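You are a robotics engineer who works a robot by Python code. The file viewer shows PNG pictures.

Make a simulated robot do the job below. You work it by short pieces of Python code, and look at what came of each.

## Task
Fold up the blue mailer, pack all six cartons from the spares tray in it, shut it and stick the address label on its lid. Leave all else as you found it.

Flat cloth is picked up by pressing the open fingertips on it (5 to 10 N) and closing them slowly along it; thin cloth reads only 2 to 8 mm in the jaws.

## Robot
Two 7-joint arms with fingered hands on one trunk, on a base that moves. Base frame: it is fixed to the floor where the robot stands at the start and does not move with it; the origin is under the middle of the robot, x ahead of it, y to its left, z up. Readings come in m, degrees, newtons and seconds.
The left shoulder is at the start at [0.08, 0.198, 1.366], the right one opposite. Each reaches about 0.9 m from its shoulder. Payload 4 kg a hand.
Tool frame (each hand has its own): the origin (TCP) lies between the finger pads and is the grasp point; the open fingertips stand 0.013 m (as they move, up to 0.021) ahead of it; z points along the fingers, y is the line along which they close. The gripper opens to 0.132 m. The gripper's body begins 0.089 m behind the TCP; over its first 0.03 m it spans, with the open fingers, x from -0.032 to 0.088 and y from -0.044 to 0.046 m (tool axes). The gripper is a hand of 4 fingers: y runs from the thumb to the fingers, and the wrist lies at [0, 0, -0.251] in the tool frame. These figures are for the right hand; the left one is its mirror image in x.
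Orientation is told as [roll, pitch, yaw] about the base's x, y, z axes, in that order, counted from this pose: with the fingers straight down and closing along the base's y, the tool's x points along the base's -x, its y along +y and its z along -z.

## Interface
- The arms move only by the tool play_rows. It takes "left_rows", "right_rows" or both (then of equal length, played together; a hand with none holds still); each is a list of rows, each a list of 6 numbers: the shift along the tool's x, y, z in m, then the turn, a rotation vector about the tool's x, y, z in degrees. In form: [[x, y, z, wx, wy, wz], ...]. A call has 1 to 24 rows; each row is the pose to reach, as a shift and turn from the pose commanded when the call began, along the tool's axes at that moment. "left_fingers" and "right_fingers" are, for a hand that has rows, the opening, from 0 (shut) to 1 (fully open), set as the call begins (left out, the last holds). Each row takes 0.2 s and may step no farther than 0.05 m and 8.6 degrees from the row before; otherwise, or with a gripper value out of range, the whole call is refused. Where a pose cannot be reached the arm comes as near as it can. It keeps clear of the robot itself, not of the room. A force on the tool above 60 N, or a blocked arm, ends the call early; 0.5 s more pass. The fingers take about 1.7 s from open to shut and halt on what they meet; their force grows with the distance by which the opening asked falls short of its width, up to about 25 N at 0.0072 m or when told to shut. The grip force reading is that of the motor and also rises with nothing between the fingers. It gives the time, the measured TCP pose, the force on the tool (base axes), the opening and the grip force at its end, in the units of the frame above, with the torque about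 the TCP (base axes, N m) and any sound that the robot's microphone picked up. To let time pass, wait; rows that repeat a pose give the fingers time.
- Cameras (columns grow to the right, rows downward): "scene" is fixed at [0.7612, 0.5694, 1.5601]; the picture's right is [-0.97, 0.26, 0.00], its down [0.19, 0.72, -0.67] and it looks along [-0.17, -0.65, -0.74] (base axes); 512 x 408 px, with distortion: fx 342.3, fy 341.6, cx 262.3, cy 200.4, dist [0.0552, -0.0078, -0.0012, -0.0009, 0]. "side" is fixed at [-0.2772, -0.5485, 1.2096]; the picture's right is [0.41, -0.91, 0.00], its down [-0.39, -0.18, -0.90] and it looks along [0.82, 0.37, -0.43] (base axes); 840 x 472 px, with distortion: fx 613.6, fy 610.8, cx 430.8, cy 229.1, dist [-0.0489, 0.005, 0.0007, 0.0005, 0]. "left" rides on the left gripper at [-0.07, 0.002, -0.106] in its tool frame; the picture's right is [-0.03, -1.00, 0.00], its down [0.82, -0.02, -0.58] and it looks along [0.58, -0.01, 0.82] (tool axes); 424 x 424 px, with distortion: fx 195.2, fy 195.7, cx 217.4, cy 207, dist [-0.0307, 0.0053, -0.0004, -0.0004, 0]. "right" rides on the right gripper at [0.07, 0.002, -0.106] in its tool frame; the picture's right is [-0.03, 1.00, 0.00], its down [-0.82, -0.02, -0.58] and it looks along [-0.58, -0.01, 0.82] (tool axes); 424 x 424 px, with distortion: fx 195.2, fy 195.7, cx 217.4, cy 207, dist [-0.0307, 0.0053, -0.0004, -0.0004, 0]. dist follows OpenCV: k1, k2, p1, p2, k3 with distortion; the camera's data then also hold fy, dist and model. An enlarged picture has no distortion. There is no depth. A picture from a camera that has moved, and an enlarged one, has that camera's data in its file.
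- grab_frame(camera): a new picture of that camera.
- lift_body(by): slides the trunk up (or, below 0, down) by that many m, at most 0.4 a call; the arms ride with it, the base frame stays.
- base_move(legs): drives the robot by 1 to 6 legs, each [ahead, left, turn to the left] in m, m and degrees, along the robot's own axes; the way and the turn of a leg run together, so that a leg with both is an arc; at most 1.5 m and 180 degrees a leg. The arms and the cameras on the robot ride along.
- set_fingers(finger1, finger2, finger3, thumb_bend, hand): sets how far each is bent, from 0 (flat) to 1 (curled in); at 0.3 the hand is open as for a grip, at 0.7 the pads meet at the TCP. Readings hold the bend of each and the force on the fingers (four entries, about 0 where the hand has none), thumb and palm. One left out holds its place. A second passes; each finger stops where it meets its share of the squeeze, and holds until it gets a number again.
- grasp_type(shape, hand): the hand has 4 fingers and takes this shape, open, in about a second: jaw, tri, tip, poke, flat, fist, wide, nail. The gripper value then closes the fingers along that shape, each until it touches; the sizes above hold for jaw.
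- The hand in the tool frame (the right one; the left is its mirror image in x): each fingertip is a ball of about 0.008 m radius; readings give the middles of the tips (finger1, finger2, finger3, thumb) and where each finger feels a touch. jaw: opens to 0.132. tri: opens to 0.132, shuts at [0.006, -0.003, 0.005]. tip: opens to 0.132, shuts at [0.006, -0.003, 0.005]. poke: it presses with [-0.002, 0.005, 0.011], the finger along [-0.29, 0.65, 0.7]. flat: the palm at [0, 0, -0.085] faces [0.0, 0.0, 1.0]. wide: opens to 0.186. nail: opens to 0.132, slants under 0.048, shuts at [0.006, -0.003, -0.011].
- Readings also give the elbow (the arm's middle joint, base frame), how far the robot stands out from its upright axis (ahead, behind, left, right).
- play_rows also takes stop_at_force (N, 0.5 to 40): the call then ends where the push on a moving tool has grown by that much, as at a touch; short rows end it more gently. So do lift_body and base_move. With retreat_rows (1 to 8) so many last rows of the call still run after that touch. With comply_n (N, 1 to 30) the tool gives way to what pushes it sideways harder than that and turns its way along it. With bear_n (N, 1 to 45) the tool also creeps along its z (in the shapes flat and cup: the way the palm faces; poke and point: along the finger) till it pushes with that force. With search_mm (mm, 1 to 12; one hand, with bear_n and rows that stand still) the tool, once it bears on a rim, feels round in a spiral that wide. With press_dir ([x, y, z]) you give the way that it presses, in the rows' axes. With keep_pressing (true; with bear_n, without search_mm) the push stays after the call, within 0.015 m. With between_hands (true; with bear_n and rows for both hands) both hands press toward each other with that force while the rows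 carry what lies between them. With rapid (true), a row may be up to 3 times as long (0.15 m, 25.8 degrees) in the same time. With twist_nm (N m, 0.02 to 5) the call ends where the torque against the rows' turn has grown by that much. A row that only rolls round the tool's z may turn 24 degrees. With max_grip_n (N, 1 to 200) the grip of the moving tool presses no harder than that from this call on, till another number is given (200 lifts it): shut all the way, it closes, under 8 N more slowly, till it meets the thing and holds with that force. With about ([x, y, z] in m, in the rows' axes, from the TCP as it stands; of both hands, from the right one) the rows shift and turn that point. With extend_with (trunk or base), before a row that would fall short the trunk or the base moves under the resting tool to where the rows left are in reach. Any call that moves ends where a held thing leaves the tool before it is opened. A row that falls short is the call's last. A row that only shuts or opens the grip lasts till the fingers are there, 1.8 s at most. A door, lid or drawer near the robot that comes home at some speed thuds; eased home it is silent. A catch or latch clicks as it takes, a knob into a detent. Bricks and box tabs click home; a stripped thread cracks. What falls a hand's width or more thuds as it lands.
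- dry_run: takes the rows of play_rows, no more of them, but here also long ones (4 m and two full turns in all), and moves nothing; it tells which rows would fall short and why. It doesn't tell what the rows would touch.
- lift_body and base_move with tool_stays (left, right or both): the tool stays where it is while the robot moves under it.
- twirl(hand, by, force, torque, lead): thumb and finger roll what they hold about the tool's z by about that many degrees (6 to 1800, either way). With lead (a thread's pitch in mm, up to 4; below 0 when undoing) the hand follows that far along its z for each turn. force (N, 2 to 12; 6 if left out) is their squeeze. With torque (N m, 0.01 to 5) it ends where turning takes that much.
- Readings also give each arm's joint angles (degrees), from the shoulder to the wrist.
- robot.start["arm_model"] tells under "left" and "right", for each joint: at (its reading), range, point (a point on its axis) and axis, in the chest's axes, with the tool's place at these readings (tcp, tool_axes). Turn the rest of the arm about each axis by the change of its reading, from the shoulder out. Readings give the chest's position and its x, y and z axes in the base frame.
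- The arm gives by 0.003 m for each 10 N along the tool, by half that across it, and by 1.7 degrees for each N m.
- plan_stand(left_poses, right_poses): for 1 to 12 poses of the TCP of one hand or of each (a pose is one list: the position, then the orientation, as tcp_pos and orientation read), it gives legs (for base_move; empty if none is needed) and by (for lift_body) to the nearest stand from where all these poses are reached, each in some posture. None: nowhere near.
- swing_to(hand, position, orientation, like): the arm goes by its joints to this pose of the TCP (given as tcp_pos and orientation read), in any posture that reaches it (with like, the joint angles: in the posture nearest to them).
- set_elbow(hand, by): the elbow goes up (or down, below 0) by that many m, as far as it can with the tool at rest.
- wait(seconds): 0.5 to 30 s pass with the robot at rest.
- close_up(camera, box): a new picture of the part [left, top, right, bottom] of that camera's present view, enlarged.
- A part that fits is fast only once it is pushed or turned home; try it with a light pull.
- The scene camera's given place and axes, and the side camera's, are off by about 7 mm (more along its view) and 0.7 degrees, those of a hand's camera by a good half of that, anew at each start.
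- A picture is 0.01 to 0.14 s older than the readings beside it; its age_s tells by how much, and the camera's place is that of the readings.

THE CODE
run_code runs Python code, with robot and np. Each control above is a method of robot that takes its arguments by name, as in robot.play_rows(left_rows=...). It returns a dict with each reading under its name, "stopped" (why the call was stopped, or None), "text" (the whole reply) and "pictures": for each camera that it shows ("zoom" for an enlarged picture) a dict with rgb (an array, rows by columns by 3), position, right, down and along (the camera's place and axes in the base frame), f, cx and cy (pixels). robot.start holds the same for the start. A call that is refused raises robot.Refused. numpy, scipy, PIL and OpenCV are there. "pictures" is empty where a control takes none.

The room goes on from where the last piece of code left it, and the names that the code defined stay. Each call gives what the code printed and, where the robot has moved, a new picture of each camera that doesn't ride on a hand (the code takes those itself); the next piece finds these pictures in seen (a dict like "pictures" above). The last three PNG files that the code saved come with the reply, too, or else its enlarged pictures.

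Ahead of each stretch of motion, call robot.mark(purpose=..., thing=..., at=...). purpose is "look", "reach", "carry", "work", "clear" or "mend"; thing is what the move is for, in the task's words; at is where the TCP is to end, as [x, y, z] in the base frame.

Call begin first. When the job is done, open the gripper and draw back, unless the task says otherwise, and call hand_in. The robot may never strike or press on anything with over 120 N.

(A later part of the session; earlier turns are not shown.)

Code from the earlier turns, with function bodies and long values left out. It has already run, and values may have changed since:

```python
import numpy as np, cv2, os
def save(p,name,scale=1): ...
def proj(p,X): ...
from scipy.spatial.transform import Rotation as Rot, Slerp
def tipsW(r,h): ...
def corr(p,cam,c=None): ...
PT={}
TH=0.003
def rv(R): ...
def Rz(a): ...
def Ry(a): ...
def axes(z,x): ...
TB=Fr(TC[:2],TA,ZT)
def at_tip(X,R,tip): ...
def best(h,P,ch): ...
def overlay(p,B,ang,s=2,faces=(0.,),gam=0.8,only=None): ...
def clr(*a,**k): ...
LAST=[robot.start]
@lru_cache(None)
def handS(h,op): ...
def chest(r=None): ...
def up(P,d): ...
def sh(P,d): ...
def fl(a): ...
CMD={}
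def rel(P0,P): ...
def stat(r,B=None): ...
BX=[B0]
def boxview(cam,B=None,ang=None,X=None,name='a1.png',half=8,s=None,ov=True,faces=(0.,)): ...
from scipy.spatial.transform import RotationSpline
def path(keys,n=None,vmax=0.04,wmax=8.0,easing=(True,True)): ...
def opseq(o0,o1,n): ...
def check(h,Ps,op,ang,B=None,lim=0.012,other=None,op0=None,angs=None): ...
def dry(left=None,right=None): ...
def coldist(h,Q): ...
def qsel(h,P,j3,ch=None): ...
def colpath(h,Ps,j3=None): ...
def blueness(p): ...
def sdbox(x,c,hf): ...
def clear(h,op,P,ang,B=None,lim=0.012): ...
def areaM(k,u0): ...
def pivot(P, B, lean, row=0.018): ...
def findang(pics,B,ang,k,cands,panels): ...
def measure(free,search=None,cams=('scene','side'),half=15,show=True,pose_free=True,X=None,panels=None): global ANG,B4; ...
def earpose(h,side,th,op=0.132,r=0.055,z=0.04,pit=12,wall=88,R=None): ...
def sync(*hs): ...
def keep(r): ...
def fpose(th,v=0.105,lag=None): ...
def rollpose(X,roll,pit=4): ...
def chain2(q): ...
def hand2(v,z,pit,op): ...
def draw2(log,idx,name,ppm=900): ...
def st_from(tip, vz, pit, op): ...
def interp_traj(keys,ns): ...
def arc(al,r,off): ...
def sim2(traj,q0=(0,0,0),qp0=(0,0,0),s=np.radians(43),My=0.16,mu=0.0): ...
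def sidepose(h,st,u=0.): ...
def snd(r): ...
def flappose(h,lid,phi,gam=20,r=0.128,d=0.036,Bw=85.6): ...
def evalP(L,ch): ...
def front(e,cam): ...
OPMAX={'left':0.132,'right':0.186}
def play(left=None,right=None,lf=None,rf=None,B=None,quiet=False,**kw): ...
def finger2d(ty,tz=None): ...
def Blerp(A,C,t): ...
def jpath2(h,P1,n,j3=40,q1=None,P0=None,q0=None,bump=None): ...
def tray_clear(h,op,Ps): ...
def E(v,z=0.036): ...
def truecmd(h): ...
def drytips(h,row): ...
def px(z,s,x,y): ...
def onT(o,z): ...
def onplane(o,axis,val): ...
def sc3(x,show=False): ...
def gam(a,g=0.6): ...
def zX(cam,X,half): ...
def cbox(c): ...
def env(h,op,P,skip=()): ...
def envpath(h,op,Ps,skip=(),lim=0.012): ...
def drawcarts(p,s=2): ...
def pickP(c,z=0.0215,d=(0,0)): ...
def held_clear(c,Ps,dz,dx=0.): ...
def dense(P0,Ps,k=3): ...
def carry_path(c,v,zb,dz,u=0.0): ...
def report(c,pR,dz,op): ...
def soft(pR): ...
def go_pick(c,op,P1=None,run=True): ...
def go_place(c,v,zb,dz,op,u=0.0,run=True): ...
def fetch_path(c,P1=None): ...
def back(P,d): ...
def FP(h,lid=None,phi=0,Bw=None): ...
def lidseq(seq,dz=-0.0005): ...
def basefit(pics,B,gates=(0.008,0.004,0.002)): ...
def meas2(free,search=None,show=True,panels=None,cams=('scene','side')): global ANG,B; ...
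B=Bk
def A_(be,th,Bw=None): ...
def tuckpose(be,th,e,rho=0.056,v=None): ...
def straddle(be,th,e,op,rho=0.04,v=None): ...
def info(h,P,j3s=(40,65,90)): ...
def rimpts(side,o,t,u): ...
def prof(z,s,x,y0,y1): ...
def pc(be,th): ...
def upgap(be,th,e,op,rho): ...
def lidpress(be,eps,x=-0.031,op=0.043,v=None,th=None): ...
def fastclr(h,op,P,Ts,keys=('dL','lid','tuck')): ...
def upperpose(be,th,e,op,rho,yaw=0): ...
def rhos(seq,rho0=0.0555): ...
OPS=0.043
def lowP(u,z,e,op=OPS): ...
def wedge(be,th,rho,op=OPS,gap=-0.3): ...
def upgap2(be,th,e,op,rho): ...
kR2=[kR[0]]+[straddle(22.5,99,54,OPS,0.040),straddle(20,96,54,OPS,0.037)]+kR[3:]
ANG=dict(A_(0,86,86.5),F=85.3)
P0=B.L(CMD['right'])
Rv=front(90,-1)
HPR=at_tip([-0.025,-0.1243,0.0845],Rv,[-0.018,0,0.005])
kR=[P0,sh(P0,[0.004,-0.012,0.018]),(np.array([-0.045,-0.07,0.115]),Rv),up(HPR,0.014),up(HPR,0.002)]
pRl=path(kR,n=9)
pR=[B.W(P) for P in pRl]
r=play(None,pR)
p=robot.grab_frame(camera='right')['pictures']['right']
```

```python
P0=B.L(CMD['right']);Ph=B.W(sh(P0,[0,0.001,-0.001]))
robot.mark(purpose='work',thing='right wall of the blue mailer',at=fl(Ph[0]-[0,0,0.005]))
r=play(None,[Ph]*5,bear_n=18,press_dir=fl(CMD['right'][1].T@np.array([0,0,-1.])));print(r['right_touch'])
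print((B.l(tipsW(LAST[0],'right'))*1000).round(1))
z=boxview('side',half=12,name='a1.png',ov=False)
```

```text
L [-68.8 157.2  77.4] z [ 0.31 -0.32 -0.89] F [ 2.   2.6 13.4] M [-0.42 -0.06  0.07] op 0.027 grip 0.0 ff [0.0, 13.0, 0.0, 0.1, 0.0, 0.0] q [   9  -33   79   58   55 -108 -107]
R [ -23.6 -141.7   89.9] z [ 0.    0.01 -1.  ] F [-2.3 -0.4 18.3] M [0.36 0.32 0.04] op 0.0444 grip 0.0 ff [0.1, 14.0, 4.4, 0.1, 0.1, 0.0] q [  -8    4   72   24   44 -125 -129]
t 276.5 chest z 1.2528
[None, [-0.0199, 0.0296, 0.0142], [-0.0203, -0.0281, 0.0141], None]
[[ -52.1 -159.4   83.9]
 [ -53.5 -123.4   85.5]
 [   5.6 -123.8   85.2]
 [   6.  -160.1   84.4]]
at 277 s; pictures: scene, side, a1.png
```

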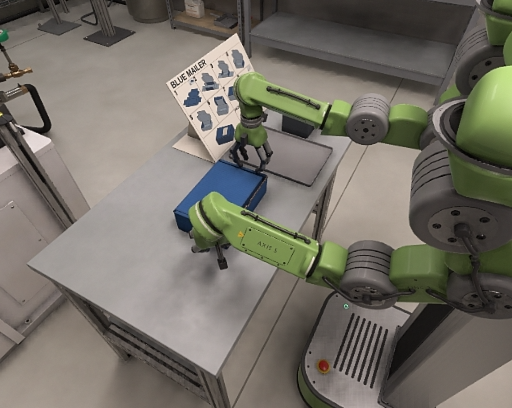

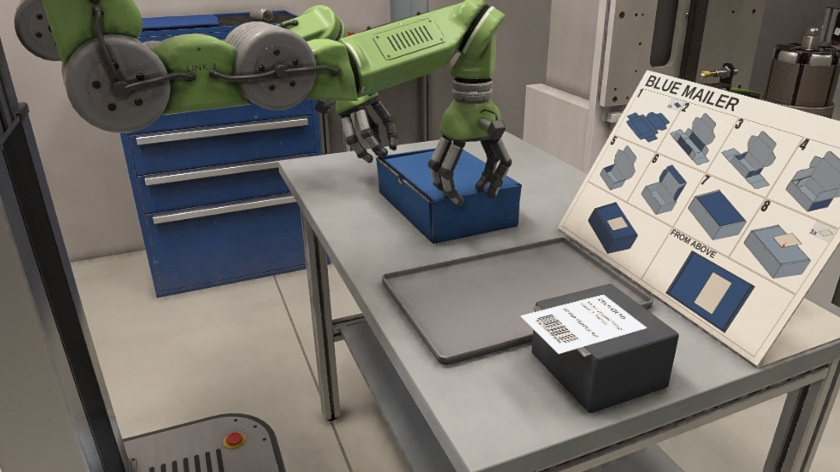

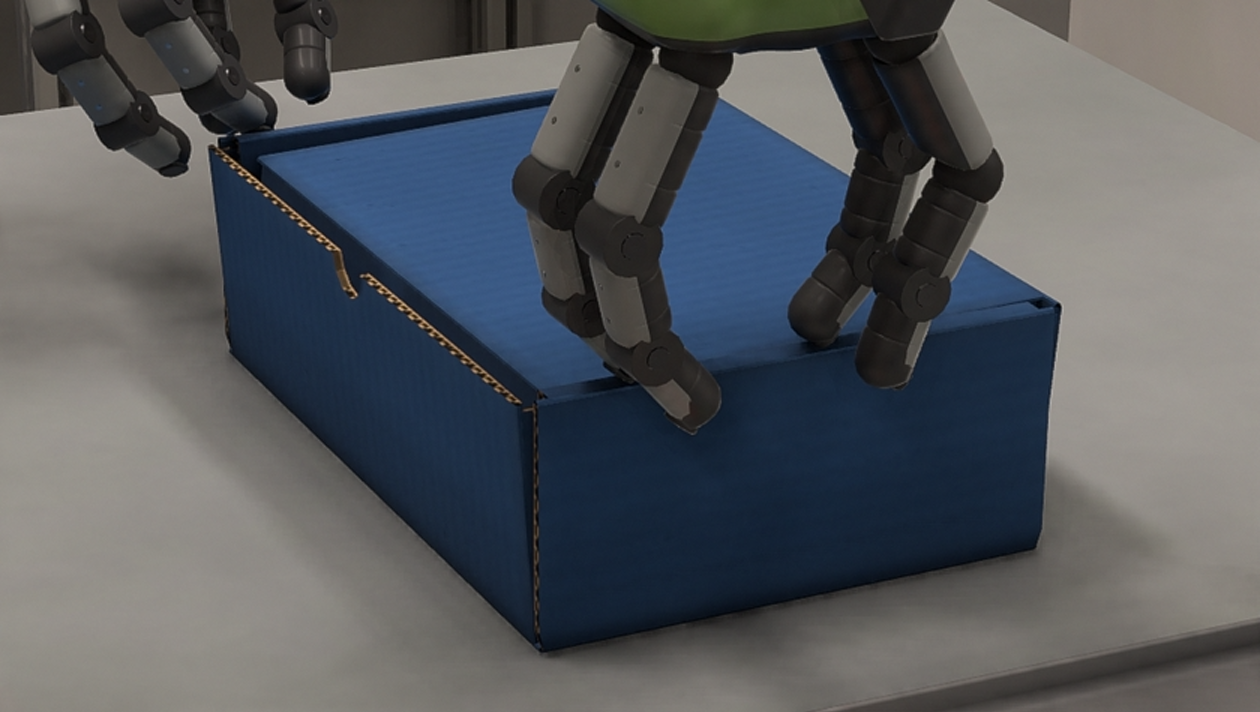

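```python
def crop(cam,X,half,name,s=None,g=0.55,ang=None,only=None):
    z=zX(cam,B.w(np.atleast_2d(X)),half)
    s=s or 1000/max(z['rgb'].shape[:2])
    if ang is None:
        im=cv2.resize(z['rgb'],None,fx=s,fy=s,interpolation=cv2.INTER_CUBIC);im=(255*(im/255.)**g).astype(np.uint8)
    else: im=overlay(z,B,ang,s,(0.,-TH),g,only)
    if name: save(im,name)
    return z,im
ims=[]
PRESSED={}
for k,X in [('RF',[-0.079,-0.124,0.07]),('RB',[0.079,-0.124,0.072]),('LF',[-0.079,0.124,0.072]),('LB',[0.079,0.124,0.072])]:
    z=zX('side',B.w(np.atleast_2d(X)),40);PRESSED[k]=z
    q=proj(z,B.w(np.atleast_2d(X)))[0];h=int(z['f']*0.022/0.95)
    im=z['rgb'][int(q[1])-h:int(q[1])+h,int(q[0])-h:int(q[0])+h];print(z['rgb'].shape,z['f'],h)
    ims.append((255*(cv2.resize(im,(600,600),interpolation=cv2.INTER_CUBIC)/255.)**0.55).astype(np.uint8))
save(np.vstack([np.hstack(ims[:2]),np.hstack(ims[2:])]),'a1.png')
crop('right',[[-0.085,-0.125,0.075],[-0.06,-0.115,0.07]],25,'a2.png');
crop('left',[[-0.085,0.125,0.075],[0.085,0.125,0.075]],20,'a3.png');
```

```text
(475, 840, 3) 3617.7 83
(475, 840, 3) 3609.9 83
(475, 840, 3) 3606.1 83
(475, 840, 3) 3606.1 83
at 277 s; pictures: a1.png, a2.png, a3.png
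```

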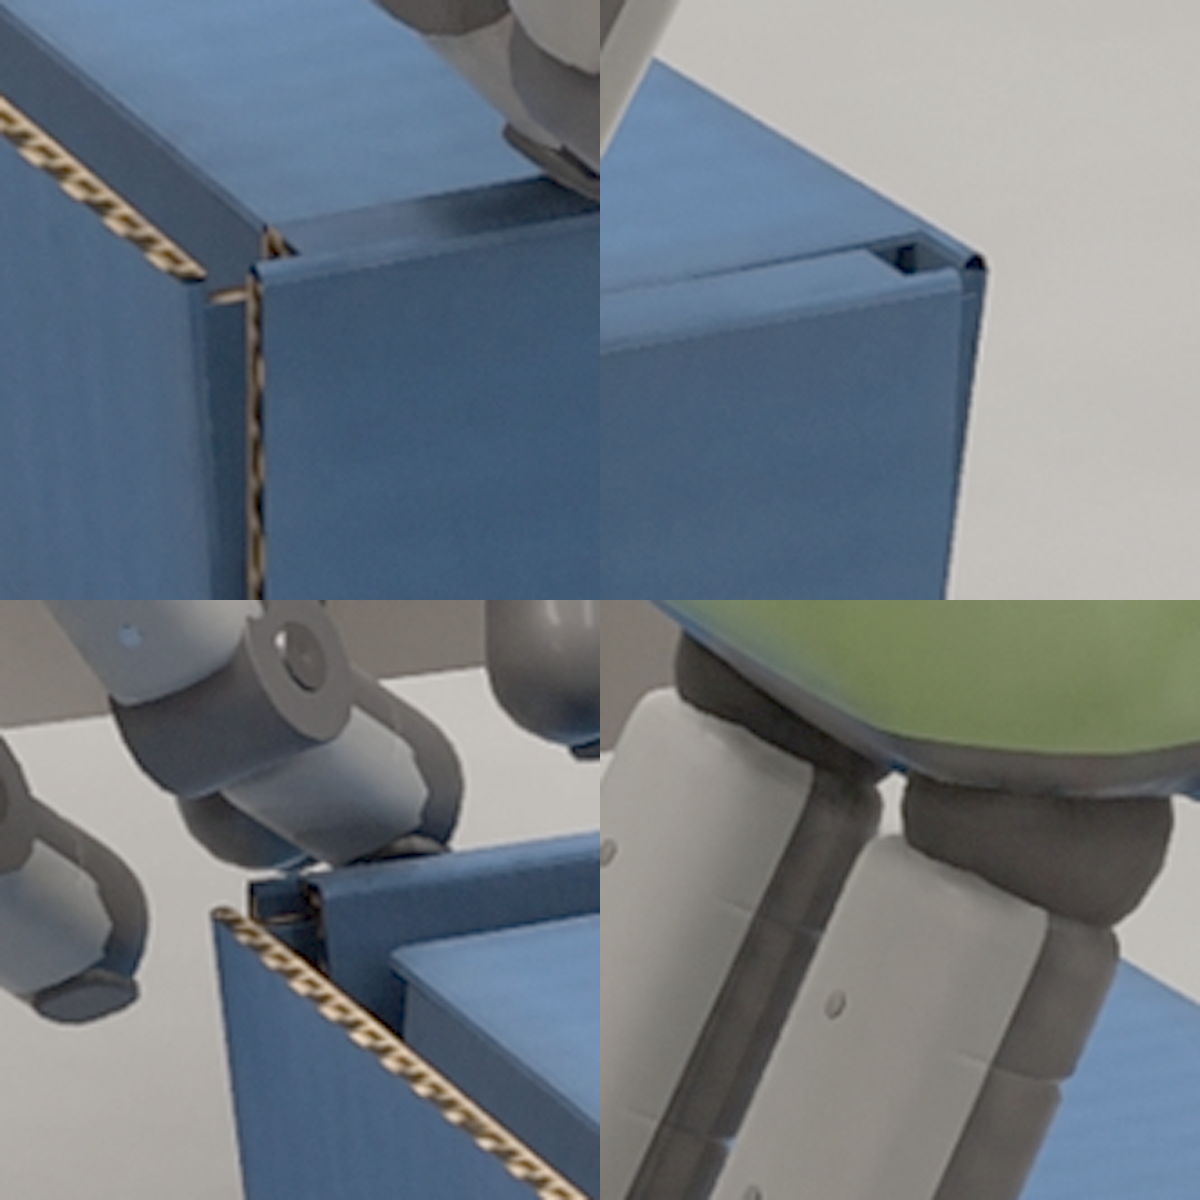

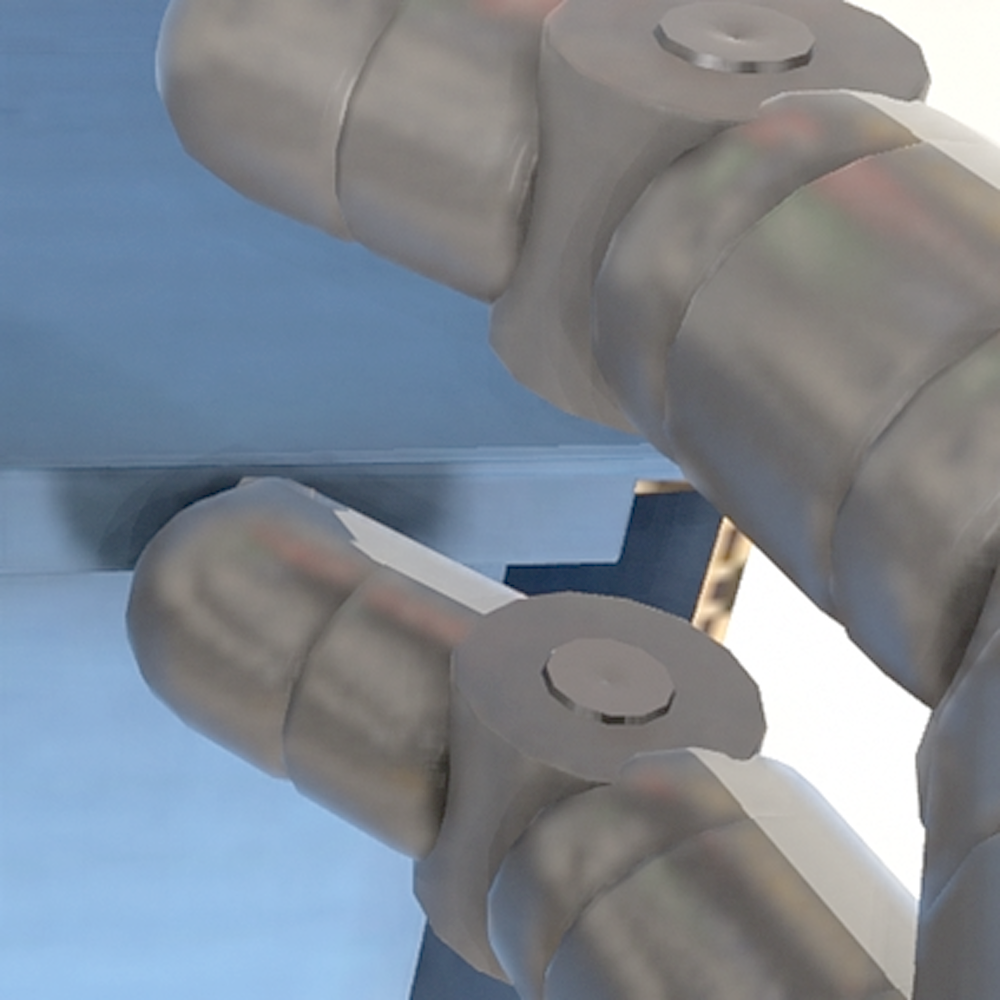

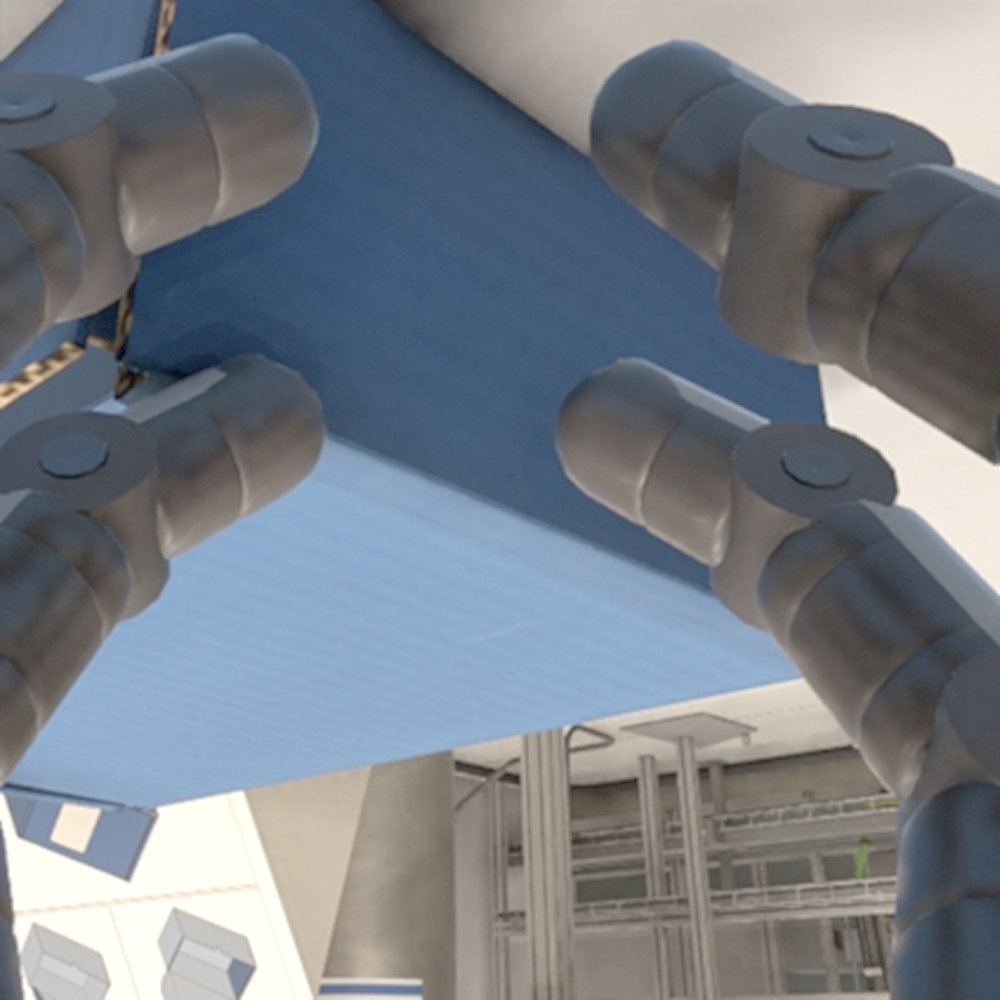

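```python
print({k:(TB.l(v)*1000).round(1) if np.shape(v)==(3,) else v for k,v in PT.items() if k.startswith('lab') or k.startswith('pr')})
LC=np.array([PT[k] for k in PT if k.startswith('lab')]);print([k for k in PT if k.startswith('lab')])
def drawpts(z,X,s,g=0.8,closed=True):
    im=cv2.resize(z['rgb'],None,fx=s,fy=s,interpolation=cv2.INTER_CUBIC);im=(255*(im/255.)**g).astype(np.uint8)
    for q in (proj(z,X)+.5)*s-.5: cv2.circle(im,(int(round(q[0]*16)),int(round(q[1]*16))),48,(255,0,0),1,cv2.LINE_AA,4)
    return im
ZS=zX('side',LC,22);save(drawpts(ZS,LC,1.5),'a1.png')
ZC=zX('scene',LC,22);save(drawpts(ZC,LC,2),'a2.png')
p=robot.grab_frame(camera='side')['pictures']['side']
z=robot.close_up(camera='side',box=[560,190,840,345])['pictures']['zoom'];save(cv2.resize(z['rgb'],None,fx=1.4,fy=1.4),'a3.png')
```

```text
{'lab_bl': array([ 231.4, -880.7,   76.4]), 'lab_br': array([ 231.4, -956.9,   76.6]), 'lab_fl': array([ 117.3, -880.7,   76.4]), 'lab_fr': array([ 117.3, -956.8,   76.3])}
['lab_bl', 'lab_br', 'lab_fl', 'lab_fr']
at 277 s; pictures: a1.png, a2.png, a3.png
```

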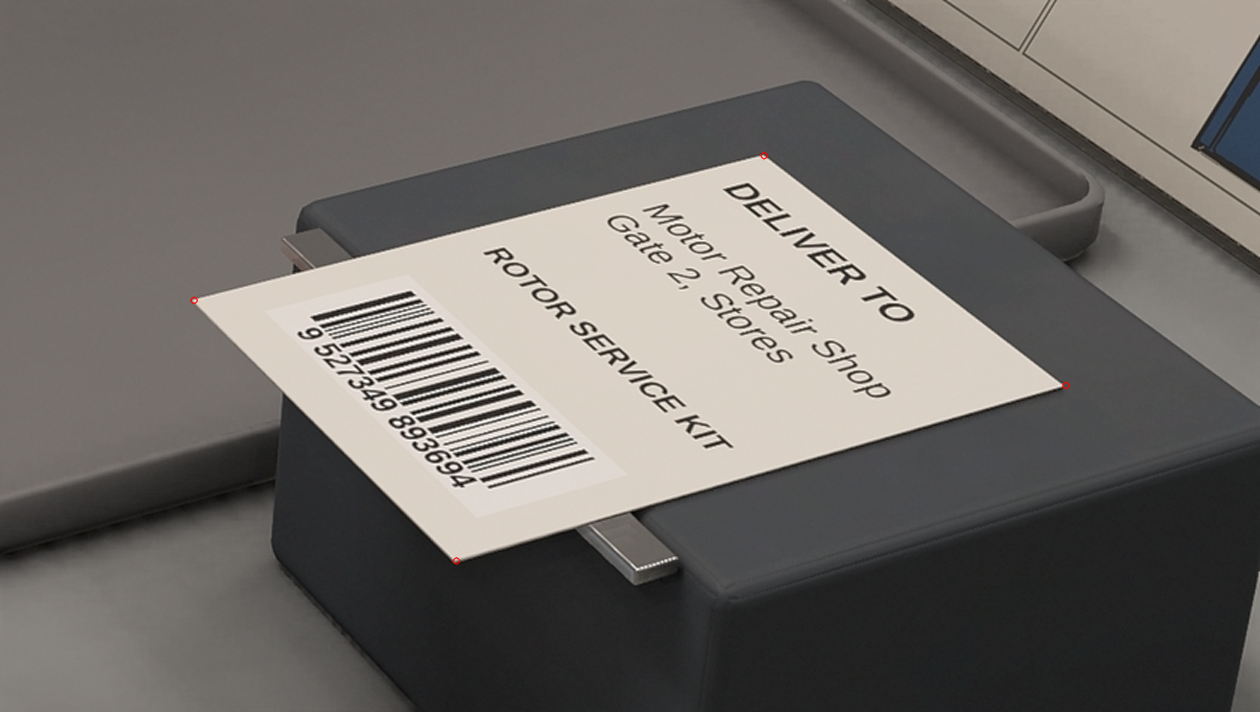

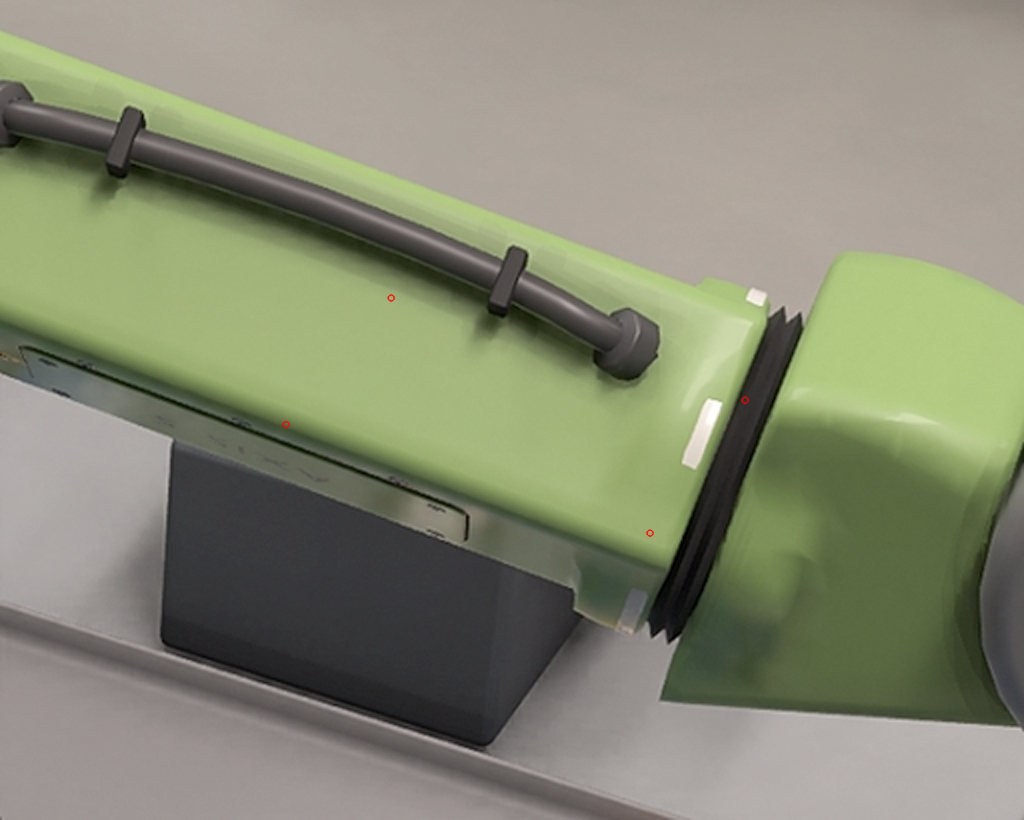

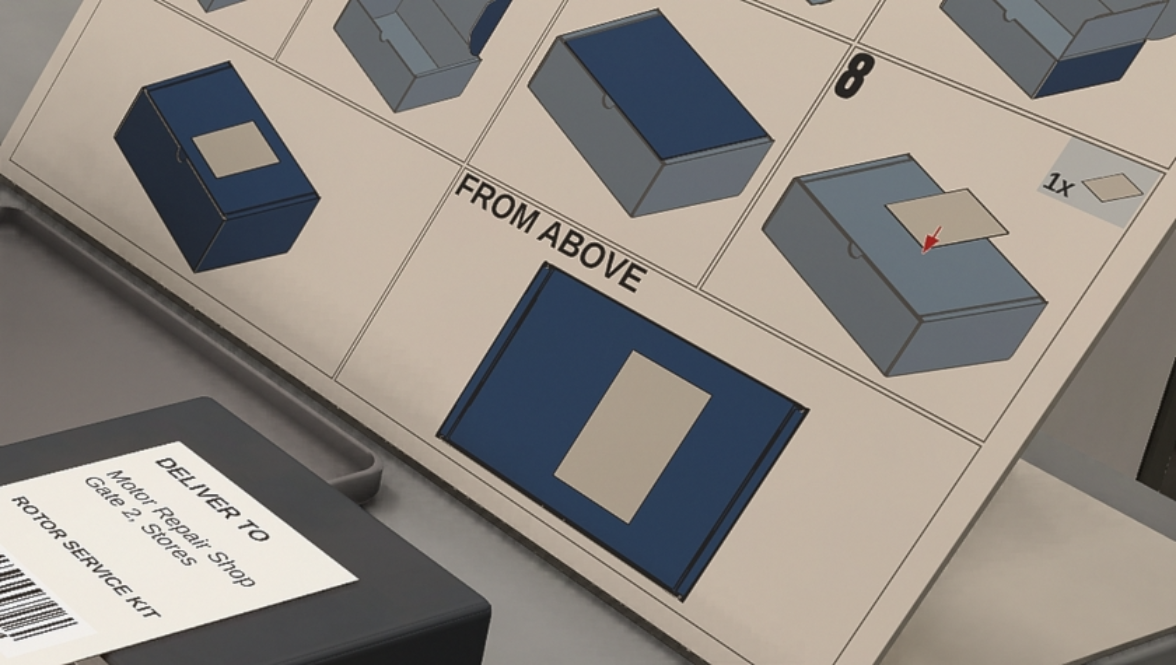

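```python
z=robot.close_up(camera='side',box=[645,238,785,338])['pictures']['zoom'];im=z['rgb'];print(im.shape)
g=cv2.cvtColor(im,cv2.COLOR_RGB2GRAY);m=(g<90).astype(np.uint8);m=cv2.morphologyEx(m,cv2.MORPH_OPEN,np.ones((5,5)))
cs,hi=cv2.findContours(m,cv2.RETR_CCOMP,cv2.CHAIN_APPROX_NONE)
H_,W_=g.shape
cand=[(cv2.contourArea(c),i) for i,c in enumerate(cs) if hi[0][i][3]>=0];ii=max(cand)[1];io=hi[0][ii][3]
def quad(c):
    a=cv2.approxPolyDP(c,12,True)[:,0].astype(float);c=c[:,0].astype(float);Ls=[]
    for p,q in zip(a,np.roll(a,-1,0)):
        d=(q-p)/np.linalg.norm(q-p);n=np.array([-d[1],d[0]]);t=(c-p)@d;s=(np.abs((c-p)@n)<6)&(t>15)&(t<np.linalg.norm(q-p)-15)
        mu=c[s].mean(0);v=np.linalg.svd(c[s]-mu)[2][1];Ls.append(np.r_[v,-v@mu])
    return np.array([(lambda x:x[:2]/x[2])(np.cross(l1,l2)) for l1,l2 in zip(np.roll(Ls,1,0),Ls)])
qo,qi=quad(cs[io]),quad(cs[ii]);print(qo.round(),qi.round())
k=qo[:,1].argmin();qo=np.roll(qo,-k,0)
if qo[1,0]>qo[3,0]: qo=qo[[0,3,2,1]]
dst=np.array([[-128.7,84.5],[-128.7,-84.5],[128.7,-84.5],[128.7,84.5]],np.float32)
Hm=cv2.getPerspectiveTransform(qo.astype(np.float32),dst);li=cv2.perspectiveTransform(qi[None].astype(np.float32),Hm)[0];print(li.round(1),li.mean(0))
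S=np.array([[3,0,450],[0,-3,320],[0,0,1.]]);save(cv2.warpPerspective(im,S@Hm,(900,640),flags=cv2.INTER_CUBIC),'a1.png')
```

```text
(475, 840, 3)
[[306.  59.]
 [181. 257.]
 [464. 448.]
 [608. 229.]] [[407. 160.]
 [497. 212.]
 [401. 359.]
 [315. 303.]]
[[-18.1  58. ]
 [ 58.5  58. ]
 [ 58.5 -58.7]
 [-18.1 -58.8]] [20.214  -0.3875]
at 277 s; pictures: a1.png
```

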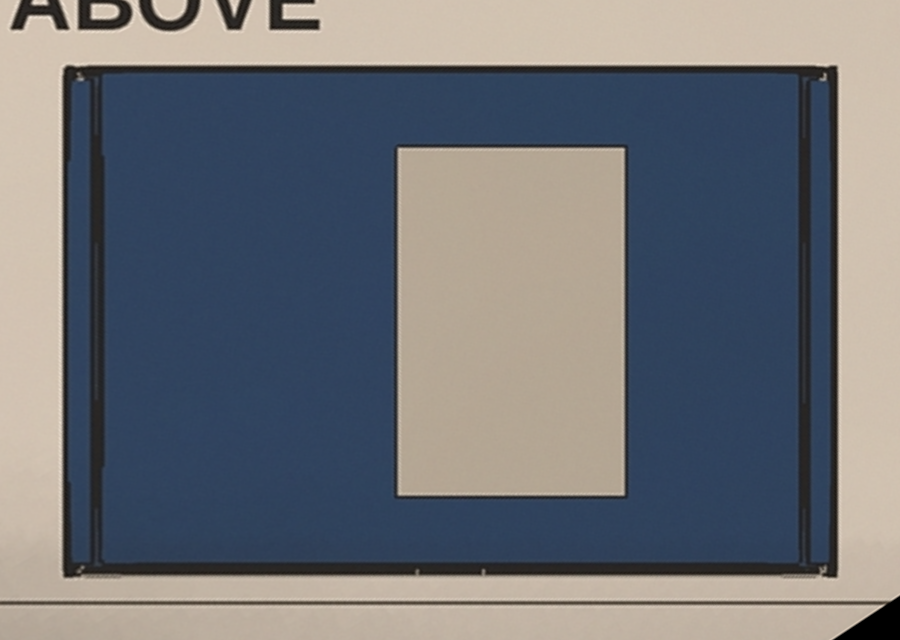

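```python
LABT=np.array([0.003,-0.0203])
def infoW(h,P,j3s=(40,65,90)):
    m,Q=best(h,P,chest());return int(m[1]),Q[1].round().astype(int).tolist(),[(int(coldist(h,np.radians(qsel(h,P,j)))*1000)) for j in j3s],qsel(h,P,60).round().astype(int).tolist()
for e in (0,5,10):
    GL=TB.W(at_tip([0.127,-0.9188,0.0762],front(e,-1),[0,0,0.005]))
    print(e,infoW('right',GL),infoW('right',back(GL,0.04)),{k:round(v*1000,1) for k,v in env('right',0.022,GL).items() if v<0.03},clr('right',0.022,B.L(GL),ANG,B,0.04))
for e in (10,15,20,25,30,35):
    hgt=0.104*np.sin(np.radians(e))
    P=at_tip([LABT[0]+0.057-0.104*np.cos(np.radians(e)),LABT[1],0.0745+hgt],front(e,-1),[0,0,0.005])
    print(e,(P[0]*1000).round(),infoW('right',B.W(P)),clr('right',0.0,P,ANG,B,0.04),clr('right',0.016,P,ANG,B,0.04))
for yaw in (-45,-70,-90):
  for pit in (75,90):
    R=Rz(yaw)@Ry(pit)@axes([1,0,0],[0,0,1])
    for u in (0.04,-0.03):
        P=at_tip([u,LABT[1],0.084],R,[0,0,0.005]);print(yaw,pit,u,infoW('left',B.W(P)))
S,N=handS('right',0.0);print([(n,S[N==n][-1].round(3).tolist()) for n in ['f+1+1.0','f+1+1.1','f+1+1.2','f+1+1.3']])
```

```text
0 (42, [64, -20, 42, 51, 119, -77, 94], [126, 117, 119], [64, -25, 61, 32, 123, -78, 87]) (36, [71, -26, 53, 44, 121, -85, 95], [128, 121, 122], [71, -28, 60, 37, 122, -86, 92]) {'printer': np.float64(12.7), 'label': np.float64(9.6)} {'table': (19.9, 'f+1+1.0')}
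5 (42, [64, -19, 37, 62, 110, -75, 102], [124, 114, 114], [64, -27, 60, 41, 114, -75, 95]) (36, [71, -28, 51, 54, 113, -83, 102], [127, 119, 118], [71, -31, 60, 45, 114, -83, 99]) {'printer': np.float64(14.4), 'label': np.float64(9.5)} {'table': (24.3, 'f+1+1.0')}
10 (43, [64, -22, 43, 63, 103, -74, 108], [122, 111, 109], [64, -29, 60, 46, 106, -73, 101]) (36, [70, -28, 48, 63, 105, -82, 110], [124, 116, 113], [70, -33, 59, 53, 107, -81, 106]) {'printer': np.float64(16.0), 'label': np.float64(9.3)} {'table': (29.0, 'f+1+1.0')}
10 [-47. -20.  93.] (39, [-41, -27, 34, 82, -63, -47, -88], [150, 155, 160], [-41, -39, 61, 60, -73, -46, -77]) {'F': (-8.9, 'f+1+1.1'), 'lid': (-8.7, 'f+1+1.2'), 'tuck': (-9.2, 'f+1+1.1')} {'F': (-9.5, 'f+1+1.1'), 'lid': (-8.3, 'f+1+1.2'), 'tuck': (-9.3, 'f+1+1.1')}
15 [-45. -20. 103.] (40, [-41, -26, 32, 88, -49, -51, -101], [148, 154, 160], [-41, -39, 60, 67, -57, -47, -92]) {'F': (-7.4, 'f+1+1.1'), 'lid': (-7.0, 'f+1+1.1'), 'tuck': (-5.5, 'f+1+1.1')} {'F': (-9.5, 'f+1+1.1'), 'lid': (-8.9, 'f+1+1.2'), 'tuck': (-9.2, 'f+1+1.1')}
20 [-42. -20. 112.] (42, [-39, -23, 31, 93, -35, -57, -111], [147, 151, 158], [-39, -39, 61, 71, -43, -51, -104]) {'F': (5.5, 'f+1+1.1'), 'lid': (4.5, 'f+1+1.1'), 'tuck': (5.9, 'f+1+1.1')} {'F': (0.3, 'f+1+1.1'), 'lid': (-1.9, 'f+1+1.1'), 'tuck': (-0.1, 'f+1+1.1')}
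25 [-39. -20. 121.] (40, [-38, -19, 28, 98, -24, -64, -119], [145, 148, 155], [-38, -37, 61, 75, -31, -57, -113]) {'F': (18.3, 'f+1+1.1'), 'lid': (15.4, 'f+1+1.1'), 'tuck': (17.6, 'f+1+1.1')} {'F': (13.1, 'f+1+1.1'), 'lid': (8.9, 'f+1+1.1'), 'tuck': (11.5, 'f+1+1.1')}
30 [-34. -20. 129.] (44, [-37, -22, 38, 93, -15, -71, -122], [143, 144, 150], [-37, -33, 59, 78, -19, -65, -120]) {'F': (30.9, 'f+1+1.1'), 'lid': (25.7, 'f+1+1.1'), 'tuck': (29.1, 'f+1+1.1')} {'F': (25.7, 'f+1+1.1'), 'lid': (19.5, 'f+1+1.1'), 'tuck': (22.8, 'f+1+1.1')}
35 [-29. -20. 137.] (44, [-35, -15, 33, 98, -6, -81, -125], [144, 140, 145], [-35, -30, 60, 78, -10, -73, -124]) {'lid': (35.7, 'f+1+1.1')} {'F': (38.0, 'f+1+1.1'), 'lid': (29.9, 'f+1+1.1'), 'tuck': (34.0, 'f+1+1.1')}
-45 75 0.04 (46, [-17, 20, 38, 48, 45, -115, -78], [209, 198, 202], [-17, 15, 60, 23, 39, -103, -84])
-45 75 -0.03 (40, [-20, 3, 48, 62, 49, -123, -69], [176, 156, 148], [-20, -2, 60, 50, 45, -117, -73])
-45 90 0.04 (32, [-20, 41, 20, 39, 44, -126, -69], [249, 253, 253], [-20, 40, 45, 2, 34, -107, -80])
-45 90 -0.03 (33, [-23, 15, 54, 35, 48, -131, -63], [204, 192, 195], [-23, 14, 60, 27, 44, -126, -66])
-70 75 0.04 (39, [-14, 25, 37, 42, 51, -117, -103], [221, 219, 219], [-14, 22, 60, 11, 44, -102, -112])
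-70 75 -0.03 (39, [-17, 5, 51, 54, 56, -125, -95], [184, 165, 163], [-17, 2, 60, 45, 53, -120, -98])
-70 90 0.04 (32, [-20, 41, 20, 39, 44, -126, -94], [249, 253, 253], [-20, 40, 45, 2, 34, -107, -105])
-70 90 -0.03 (33, [-23, 15, 54, 35, 48, -131, -88], [204, 192, 195], [-23, 14, 60, 27, 44, -126, -91])
-90 75 0.04 (34, [-13, 32, 33, 36, 55, -119, -122], [236, 238, 238], [-13, 31, 55, 3, 47, -103, -134])
-90 75 -0.03 (36, [-16, 9, 52, 46, 60, -128, -114], [195, 177, 179], [-16, 7, 60, 37, 57, -123, -117])
-90 90 0.04 (32, [-20, 41, 20, 39, 44, -126, -114], [249, 253, 253], [-20, 40, 45, 2, 34, -107, -125])
-90 90 -0.03 (33, [-23, 15, 54, 35, 48, -131, -108], [204, 192, 195], [-23, 14, 60, 27, 44, -126, -111])
[('f+1+1.0', [0.018, 0.039, -0.041, 0.01]), ('f+1+1.1', [0.018, 0.027, -0.009, 0.009]), ('f+1+1.2', [0.018, 0.011, 0.003, 0.008]), ('f+1+1.3', [0.018, 0.008, 0.005, 0.008])]
at 277 s; pictures: none, as the robot has not moved
```

```python
OPL=0.024
GL=TB.W(at_tip([0.127,-0.9188,0.0762],front(0,1),[0,0,0.005]))
PRE=TB.W(at_tip([0.088,-0.9188,0.080],front(3,1),[0,0,0.005]))
print(infoW('right',GL),infoW('right',PRE))
P0=CMD['right'];P1=up(P0,0.03)
q0=np.array(LAST[0]['right_joint angles'])
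res=[]
for j3 in (55,):
    D=jpath2('right',PRE,22,j3=j3,P0=P1,q0=qsel('right',P1,72),bump=[0,0,0.03])
    print([(TB.L(P)[0]*1000).round().astype(int).tolist() for P in D])
    print([P[1][:,2]@TB.R for P in D[::4]])
    check('right',D,OPS,ANG);print(envpath('right',OPS,D,lim=0.04));print(colpath('right',D,60),colpath('right',D,85))
    print([qsel('right',P,70).round().astype(int).tolist() for P in D[::3]])
```

```text
(42, [64, -20, 42, 51, 119, -77, -86], [126, 117, 119], [64, -25, 61, 32, 123, -78, -93]) (36, [71, -29, 55, 48, 117, -84, -82], [127, 119, 119], [71, -30, 61, 42, 117, -84, -84])
[[215, -557, 108], [213, -567, 100], [210, -581, 91], [207, -594, 85], [205, -607, 80], [202, -620, 77], [200, -633, 75], [198, -647, 74], [197, -662, 74], [195, -678, 74], [192, -695, 75], [189, -714, 76], [185, -733, 78], [179, -754, 79], [172, -776, 80], [163, -799, 81], [152, -823, 82], [139, -847, 82], [123, -872, 82], [104, -896, 82], [91, -911, 81], [83, -919, 80]]
[array([-0.0053,  0.0367, -0.9993]), array([ 0.0454,  0.3662, -0.9294]), array([ 0.2758,  0.5945, -0.7553]), array([ 0.5961,  0.611 , -0.5209]), array([ 0.8782,  0.3938, -0.2714]), array([ 0.997 ,  0.0381, -0.0678])]
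right 22 rows; step [0.03  9.082] margin 28 (1, array([  -4.,    5.,   62.,   40.,   58., -136., -116.])) 
   clear {} 
   arms (999,)
{'printer': (np.float64(-9.5), 16), 'label': (np.float64(5.6), 15), 'rim': (np.float64(13.9), 17)}
[181, 178, 174, 170, 164, 159, 152, 146, 140, 134, 129, 123, 119, 115, 112, 111, 111, 112, 114, 117, 119, 120] [177, 173, 168, 162, 155, 148, 142, 135, 128, 121, 116, 111, 107, 104, 103, 103, 104, 107, 110, 114, 117, 119]
[[-7, 5, 70, 30, 50, -132, -123], [5, 0, 70, 31, 61, -126, -115], [17, -6, 70, 34, 72, -120, -107], [29, -13, 70, 36, 82, -112, -101], [40, -19, 70, 36, 91, -103, -96], [52, -25, 70, 36, 100, -95, -92], [63, -30, 70, 34, 111, -88, -89], [71, -33, 70, 31, 119, -84, -88]]
at 277 s; pictures: none, as the robot has not moved
```

```python
PRE=TB.W(at_tip([0.092,-0.9188,0.0775],front(1,1),[0,0,0.005]))
D=jpath2('right',PRE,40,j3=60,P0=P1,q0=qsel('right',P1,72))
Rs=[P1[1]]+[P[1] for P in D];s=np.r_[0,np.cumsum([np.degrees(np.linalg.norm(rv(a@b.T))) for a,b in zip(Rs[1:],Rs[:-1])])];print(s[-1])
def Rat(f): return RotationSpline(s,Rot.from_matrix(Rs))(f*s[-1]).as_matrix()
p0=TB.L(P0)[0];print(p0)
keys=[P0]+[(TB.w(np.array(x)),Rat(f)) for x,f in [([0.212,-0.566,0.122],0.05),([0.195,-0.64,0.14],0.28),([0.16,-0.73,0.135],0.5),([0.115,-0.82,0.115],0.7),([0.082,-0.885,0.092],0.87)]]+[PRE]
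pR=path(keys,n=24,vmax=0.03)
print([(TB.L(P)[0]*1000).round().astype(int).tolist() for P in pR])
ops=opseq(OPS,OPL,24)
PLa=B.L(CMD['left']);print(PLa[0])
RLr=Rz(-45)@Ry(72)@axes([1,0,0],[0,0,1])
LREADY=(np.array([-0.03,0.135,0.145]),RLr)
pL=[B.W(P) for P in path([PLa,sh(PLa,[0.001,0,0.025]),LREADY],n=9)]
check('right',pR,OPL,ANG,op0=OPS,other=(0.027,pL));print(envpath('right',OPS,pR,lim=0.04));print(colpath('right',pR,60),colpath('right',pR,85))
print([qsel('right',P,70).round().astype(int).tolist() for P in pR[::3]])
check('left',pL,0.027,ANG);print(colpath('left',pL,80))
dry(pL,pR)
```

```text
182.677100029296
[ 0.2164 -0.5508  0.0832]
[[215, -554, 95], [213, -562, 117], [209, -577, 128], [206, -591, 133], [203, -606, 137], [200, -621, 139], [196, -636, 140], [191, -652, 140], [185, -669, 139], [178, -688, 138], [169, -708, 137], [161, -729, 135], [151, -749, 132], [141, -770, 128], [130, -791, 123], [119, -812, 117], [109, -831, 112], [98, -850, 105], [88, -868, 99], [82, -883, 93], [81, -896, 87], [83, -908, 82], [85, -915, 79], [87, -919, 78]]
[-0.0696  0.1556  0.0673]
right 24 rows; step [0.024 8.377] margin 20 (4, array([   8.,    2.,   68.,   40.,   77., -144., -100.])) 
   clear {'eFR': (7.9, 'f-1+1.3', 0), 'oR': (5.3, 'f-1-1.3', 0), 'sR': (3.2, 'f-1+1.3', 0), 'iR': (4.4, 'f-1+1.3', 0), 'lid': (8.4, 'f-1+1.3', 0), 'dR': (8.7, 'f-1+1.3', 0)} 
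   arms (201, 'arm0', 'arm0', 23)
{'printer': (np.float64(18.7), 15), 'label': (np.float64(2.3), 16), 'rim': (np.float64(39.8), 18)}
[180, 182, 180, 179, 176, 172, 167, 161, 153, 147, 140, 134, 129, 125, 123, 122, 122, 124, 125, 126, 125, 124, 122, 121] [178, 175, 171, 166, 162, 156, 150, 142, 134, 127, 120, 114, 111, 109, 110, 112, 115, 118, 121, 123, 124, 123, 122, 120]
[[-8, 5, 70, 27, 47, -128, -126], [3, 3, 70, 36, 70, -141, -106], [16, -2, 70, 41, 85, -140, -94], [30, -9, 70, 44, 94, -134, -88], [44, -16, 70, 46, 102, -127, -84], [58, -21, 69, 41, 107, -118, -84], [69, -25, 70, 34, 112, -109, -85], [71, -29, 70, 27, 119, -92, -89]]
left 9 rows; step [0.014 1.635] margin 27 (7, array([   2.,  -11.,   68.,   62.,   63., -133.,  -81.])) 
   clear {'F': (1.7, 'f+1+1.2', 0), 'eFL': (-2.7, 'f+1+1.3', 0), 'oL': (-6.4, 'f+1+1.3', 0), 'sL': (-8.1, 'f+1+1.3', 0), 'iL': (-4.5, 'f+1+1.2', 0), 'lid': (3.4, 'f+1+1.2', 0), 'dL': (4.8, 'f+1+1.3', 0), 'tuck': (7.8, 'f+1+1.2', 0)} 
   arms (999,)
[81, 81, 83, 89, 97, 105, 116, 122, 125]
DRY: right hand would fall short: row 24 (row 24: joint 7 at its end (1 is at the shoulder); short by 0.003 m and 159.0 degrees; another posture of the arm reaches the last pose; with extend_with the robot looks for a place from which the rows are in reach)
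left fingertips at the last pose, as now bent (base frame): [[0.739, 0.003, 0.897], [0.743, -0.031, 0.908], [0.784, -0.029, 0.908], [0.781, 0.007, 0.896]]
right fingertips at the last pose, as now bent (base frame): [[0.255, -0.396, 0.865], [0.23, -0.422, 0.866], [0.23, -0.422, 0.807], [0.254, -0.396, 0.806]]
at 277 s; pictures: scene, side
```

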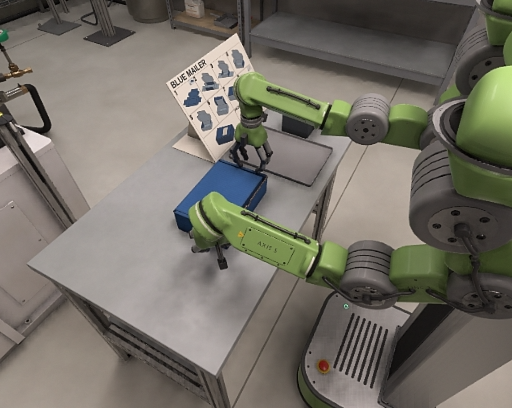

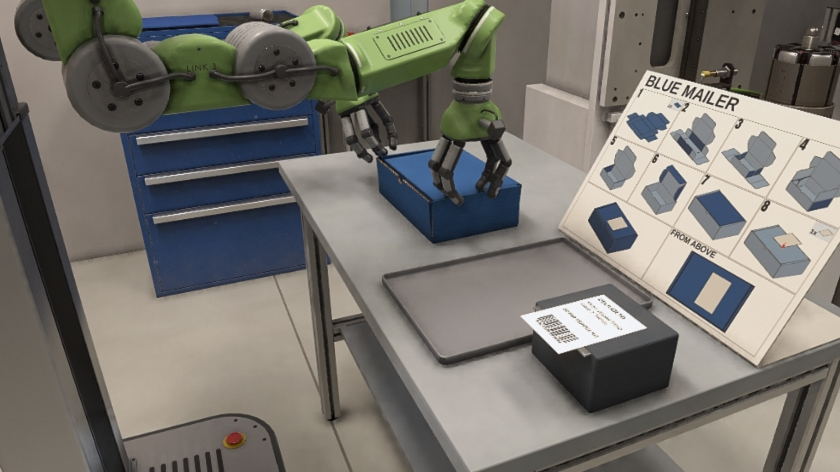

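```python
def rows_(h,Ps):
    o=[];prev=np.zeros(3)
    for P in Ps:
        r_=np.array(rel(CMD[h],P));w=r_[3:];n=np.linalg.norm(w)
        if n>90:
            w2=w*(1-360/n)
            if np.linalg.norm(w2-prev)<np.linalg.norm(w-prev): w=w2
        prev=w;o.append(fl(r_[:3])+fl(w))
    return o
def play(left=None,right=None,lf=None,rf=None,B=None,quiet=False,**kw):
    a={};n=max(len(left or []),len(right or []))
    for h,Ps,f in (('left',left,lf),('right',right,rf)):
        if Ps:
            Ps=list(Ps)+[Ps[-1]]*(n-len(Ps));a[h+'_rows']=rows_(h,Ps)
            if f is not None: a[h+'_fingers']=float(np.clip(f/OPMAX[h],0,1))
    r=keep(robot.play_rows(**a,**kw));sync()
    if not quiet: stat(r,B or BX[0])
    return r
def dry(left=None,right=None):
    a={};n=max(len(left or []),len(right or []))
    for h,Ps in (('left',left),('right',right)):
        if Ps: a[h+'_rows']=rows_(h,list(Ps)+[Ps[-1]]*(n-len(Ps)))
    print('DRY:',robot.dry_run(**a)['text'].split('\n')[0])
keys=[P0]+[(TB.w(np.array(x)),Rat(f)) for x,f in [([0.212,-0.566,0.122],0.05),([0.19,-0.635,0.138],0.28),([0.148,-0.72,0.132],0.5),([0.10,-0.80,0.112],0.7),([0.072,-0.875,0.088],0.87)]]+[PRE]
pR=path(keys,n=24,vmax=0.03)
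print([(TB.L(P)[0]*1000).round().astype(int).tolist() for P in pR])
check('right',pR,OPL,ANG,op0=OPS,other=(0.027,pL));print([{k:round(v*1000) for k,v in env('right',OPL,P).items() if v<0.03} for P in pR[12:]]);print(colpath('right',pR,60),colpath('right',pR,85))
W=np.array(rows_('right',pR))[:,3:];print(np.linalg.norm(np.diff(W,axis=0),axis=1).round(1),np.linalg.norm(W,axis=1).round())
dry(pL,pR)
```

```text
[[215, -554, 95], [213, -562, 117], [209, -576, 127], [205, -590, 132], [201, -603, 135], [197, -617, 137], [192, -631, 138], [185, -646, 138], [178, -663, 137], [169, -681, 136], [159, -700, 134], [149, -719, 132], [138, -737, 129], [127, -755, 125], [115, -773, 120], [104, -792, 114], [94, -811, 109], [84, -833, 102], [75, -854, 95], [72, -873, 89], [74, -888, 84], [79, -904, 81], [84, -914, 79], [87, -919, 78]]
right 24 rows; step [0.025 8.379] margin 21 (3, array([   3.,    3.,   68.,   39.,   72., -143., -104.])) 
   clear {'eFR': (7.9, 'f-1+1.3', 0), 'oR': (5.3, 'f-1-1.3', 0), 'sR': (3.2, 'f-1+1.3', 0), 'iR': (4.4, 'f-1+1.3', 0), 'lid': (8.5, 'f-1+1.3', 0), 'dR': (8.7, 'f-1+1.3', 0)} 
   arms (199, 'arm0', 'arm0', 22)
[{}, {}, {}, {}, {'label': 29}, {'label': 25}, {'label': 23}, {'label': 28}, {'label': 28}, {'label': 27}, {'label': 24}, {'label': 23}]
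[181, 182, 180, 178, 173, 169, 162, 156, 148, 139, 131, 124, 120, 115, 112, 114, 116, 119, 123, 125, 125, 124, 122, 121] [178, 175, 170, 165, 159, 152, 144, 135, 126, 117, 109, 103, 99, 98, 99, 102, 107, 112, 118, 122, 123, 123, 122, 120]
[4.7 8.4 8.4 8.4 8.4 8.4 8.4 8.4 8.4 8.4 8.4 8.4 8.4 8.4 8.4 8.4 8.4 8.5 8.5 8.6 8.7 5.6 3. ] [  2.   7.  15.  24.  32.  40.  49.  57.  66.  74.  82.  91.  99. 107. 116. 124. 132. 141. 149. 157. 165. 173. 178. 181.]
DRY: every row is in reach
at 277 s; pictures: scene, side
```

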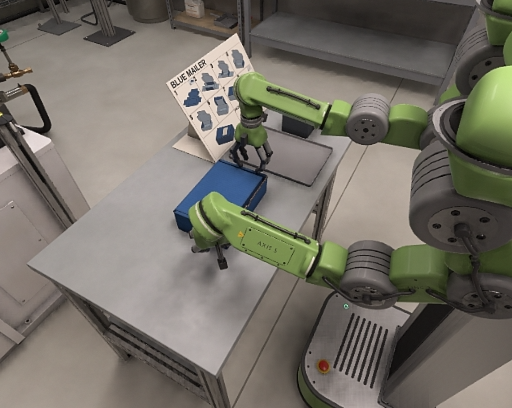

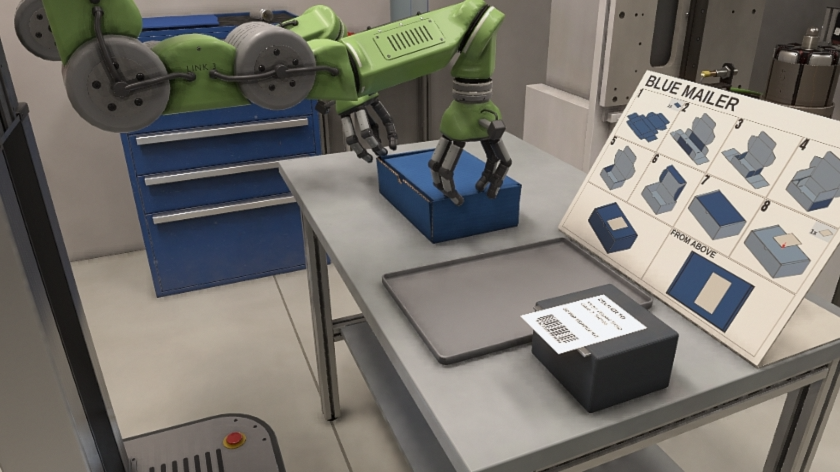

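```python
robot.mark(purpose='reach',thing='address label',at=fl(pR[-1][0]))
try: r=play(pL,pR,rf=OPL)
except robot.Refused as e:
    print('refused',e);r=play(pL,pR,rf=OPL,rapid=True)
print((TB.l(tipsW(r,'right'))*1000).round(1))
ims=[];FREE={}
for k,X in [('RF',[-0.079,-0.124,0.07]),('RB',[0.079,-0.124,0.072]),('LF',[-0.079,0.124,0.072]),('LB',[0.079,0.124,0.072])]:
    z=zX('side',B.w(np.atleast_2d(X)),40);FREE[k]=z
    q=proj(z,B.w(np.atleast_2d(X)))[0];h=int(z['f']*0.022/0.95)
    im=z['rgb'][int(q[1])-h:int(q[1])+h,int(q[0])-h:int(q[0])+h]
    ims.append((255*(cv2.resize(im,(600,600),interpolation=cv2.INTER_CUBIC)/255.)**0.55).astype(np.uint8))
save(np.vstack([np.hstack(ims[:2]),np.hstack(ims[2:])]),'a1.png')
p=corr(robot.grab_frame(camera='right')['pictures']['right'],'right');save(drawpts(p,LC,2),'a2.png')
crop('left',[[-0.085,0.125,0.075],[0.085,0.125,0.075]],20,'a3.png');
```

```text
L [-31.3 137.3 144.6] z [ 0.22 -0.22 -0.95] F [-0.5  0.4  0.7] M [0.   0.   0.01] op 0.0268 grip 0.1 ff [0.0, 0.0, 0.0, 0.0, 0.0, 0.0] q [   2  -18   86   44   55 -123  -89]
R [-164.4 -506.6   74.9] z [ 1.   -0.03 -0.02] F [-0.3  0.2  0.2] M [-0.02 -0.01 -0.01] op 0.0242 grip 0.0 ff [0.1, 0.0, 0.0, 0.0, 0.0, 0.1] q [ 71 -31  79  12 124 -86 -96]
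t 282.5 chest z 1.2522
[[  91.2 -902.    98. ]
 [  92.5 -937.8   97.6]
 [  91.5 -937.2   57.7]
 [  91.6 -900.9   57.5]]
at 282 s; pictures: scene, side, a1.png, a2.png, a3.png
```

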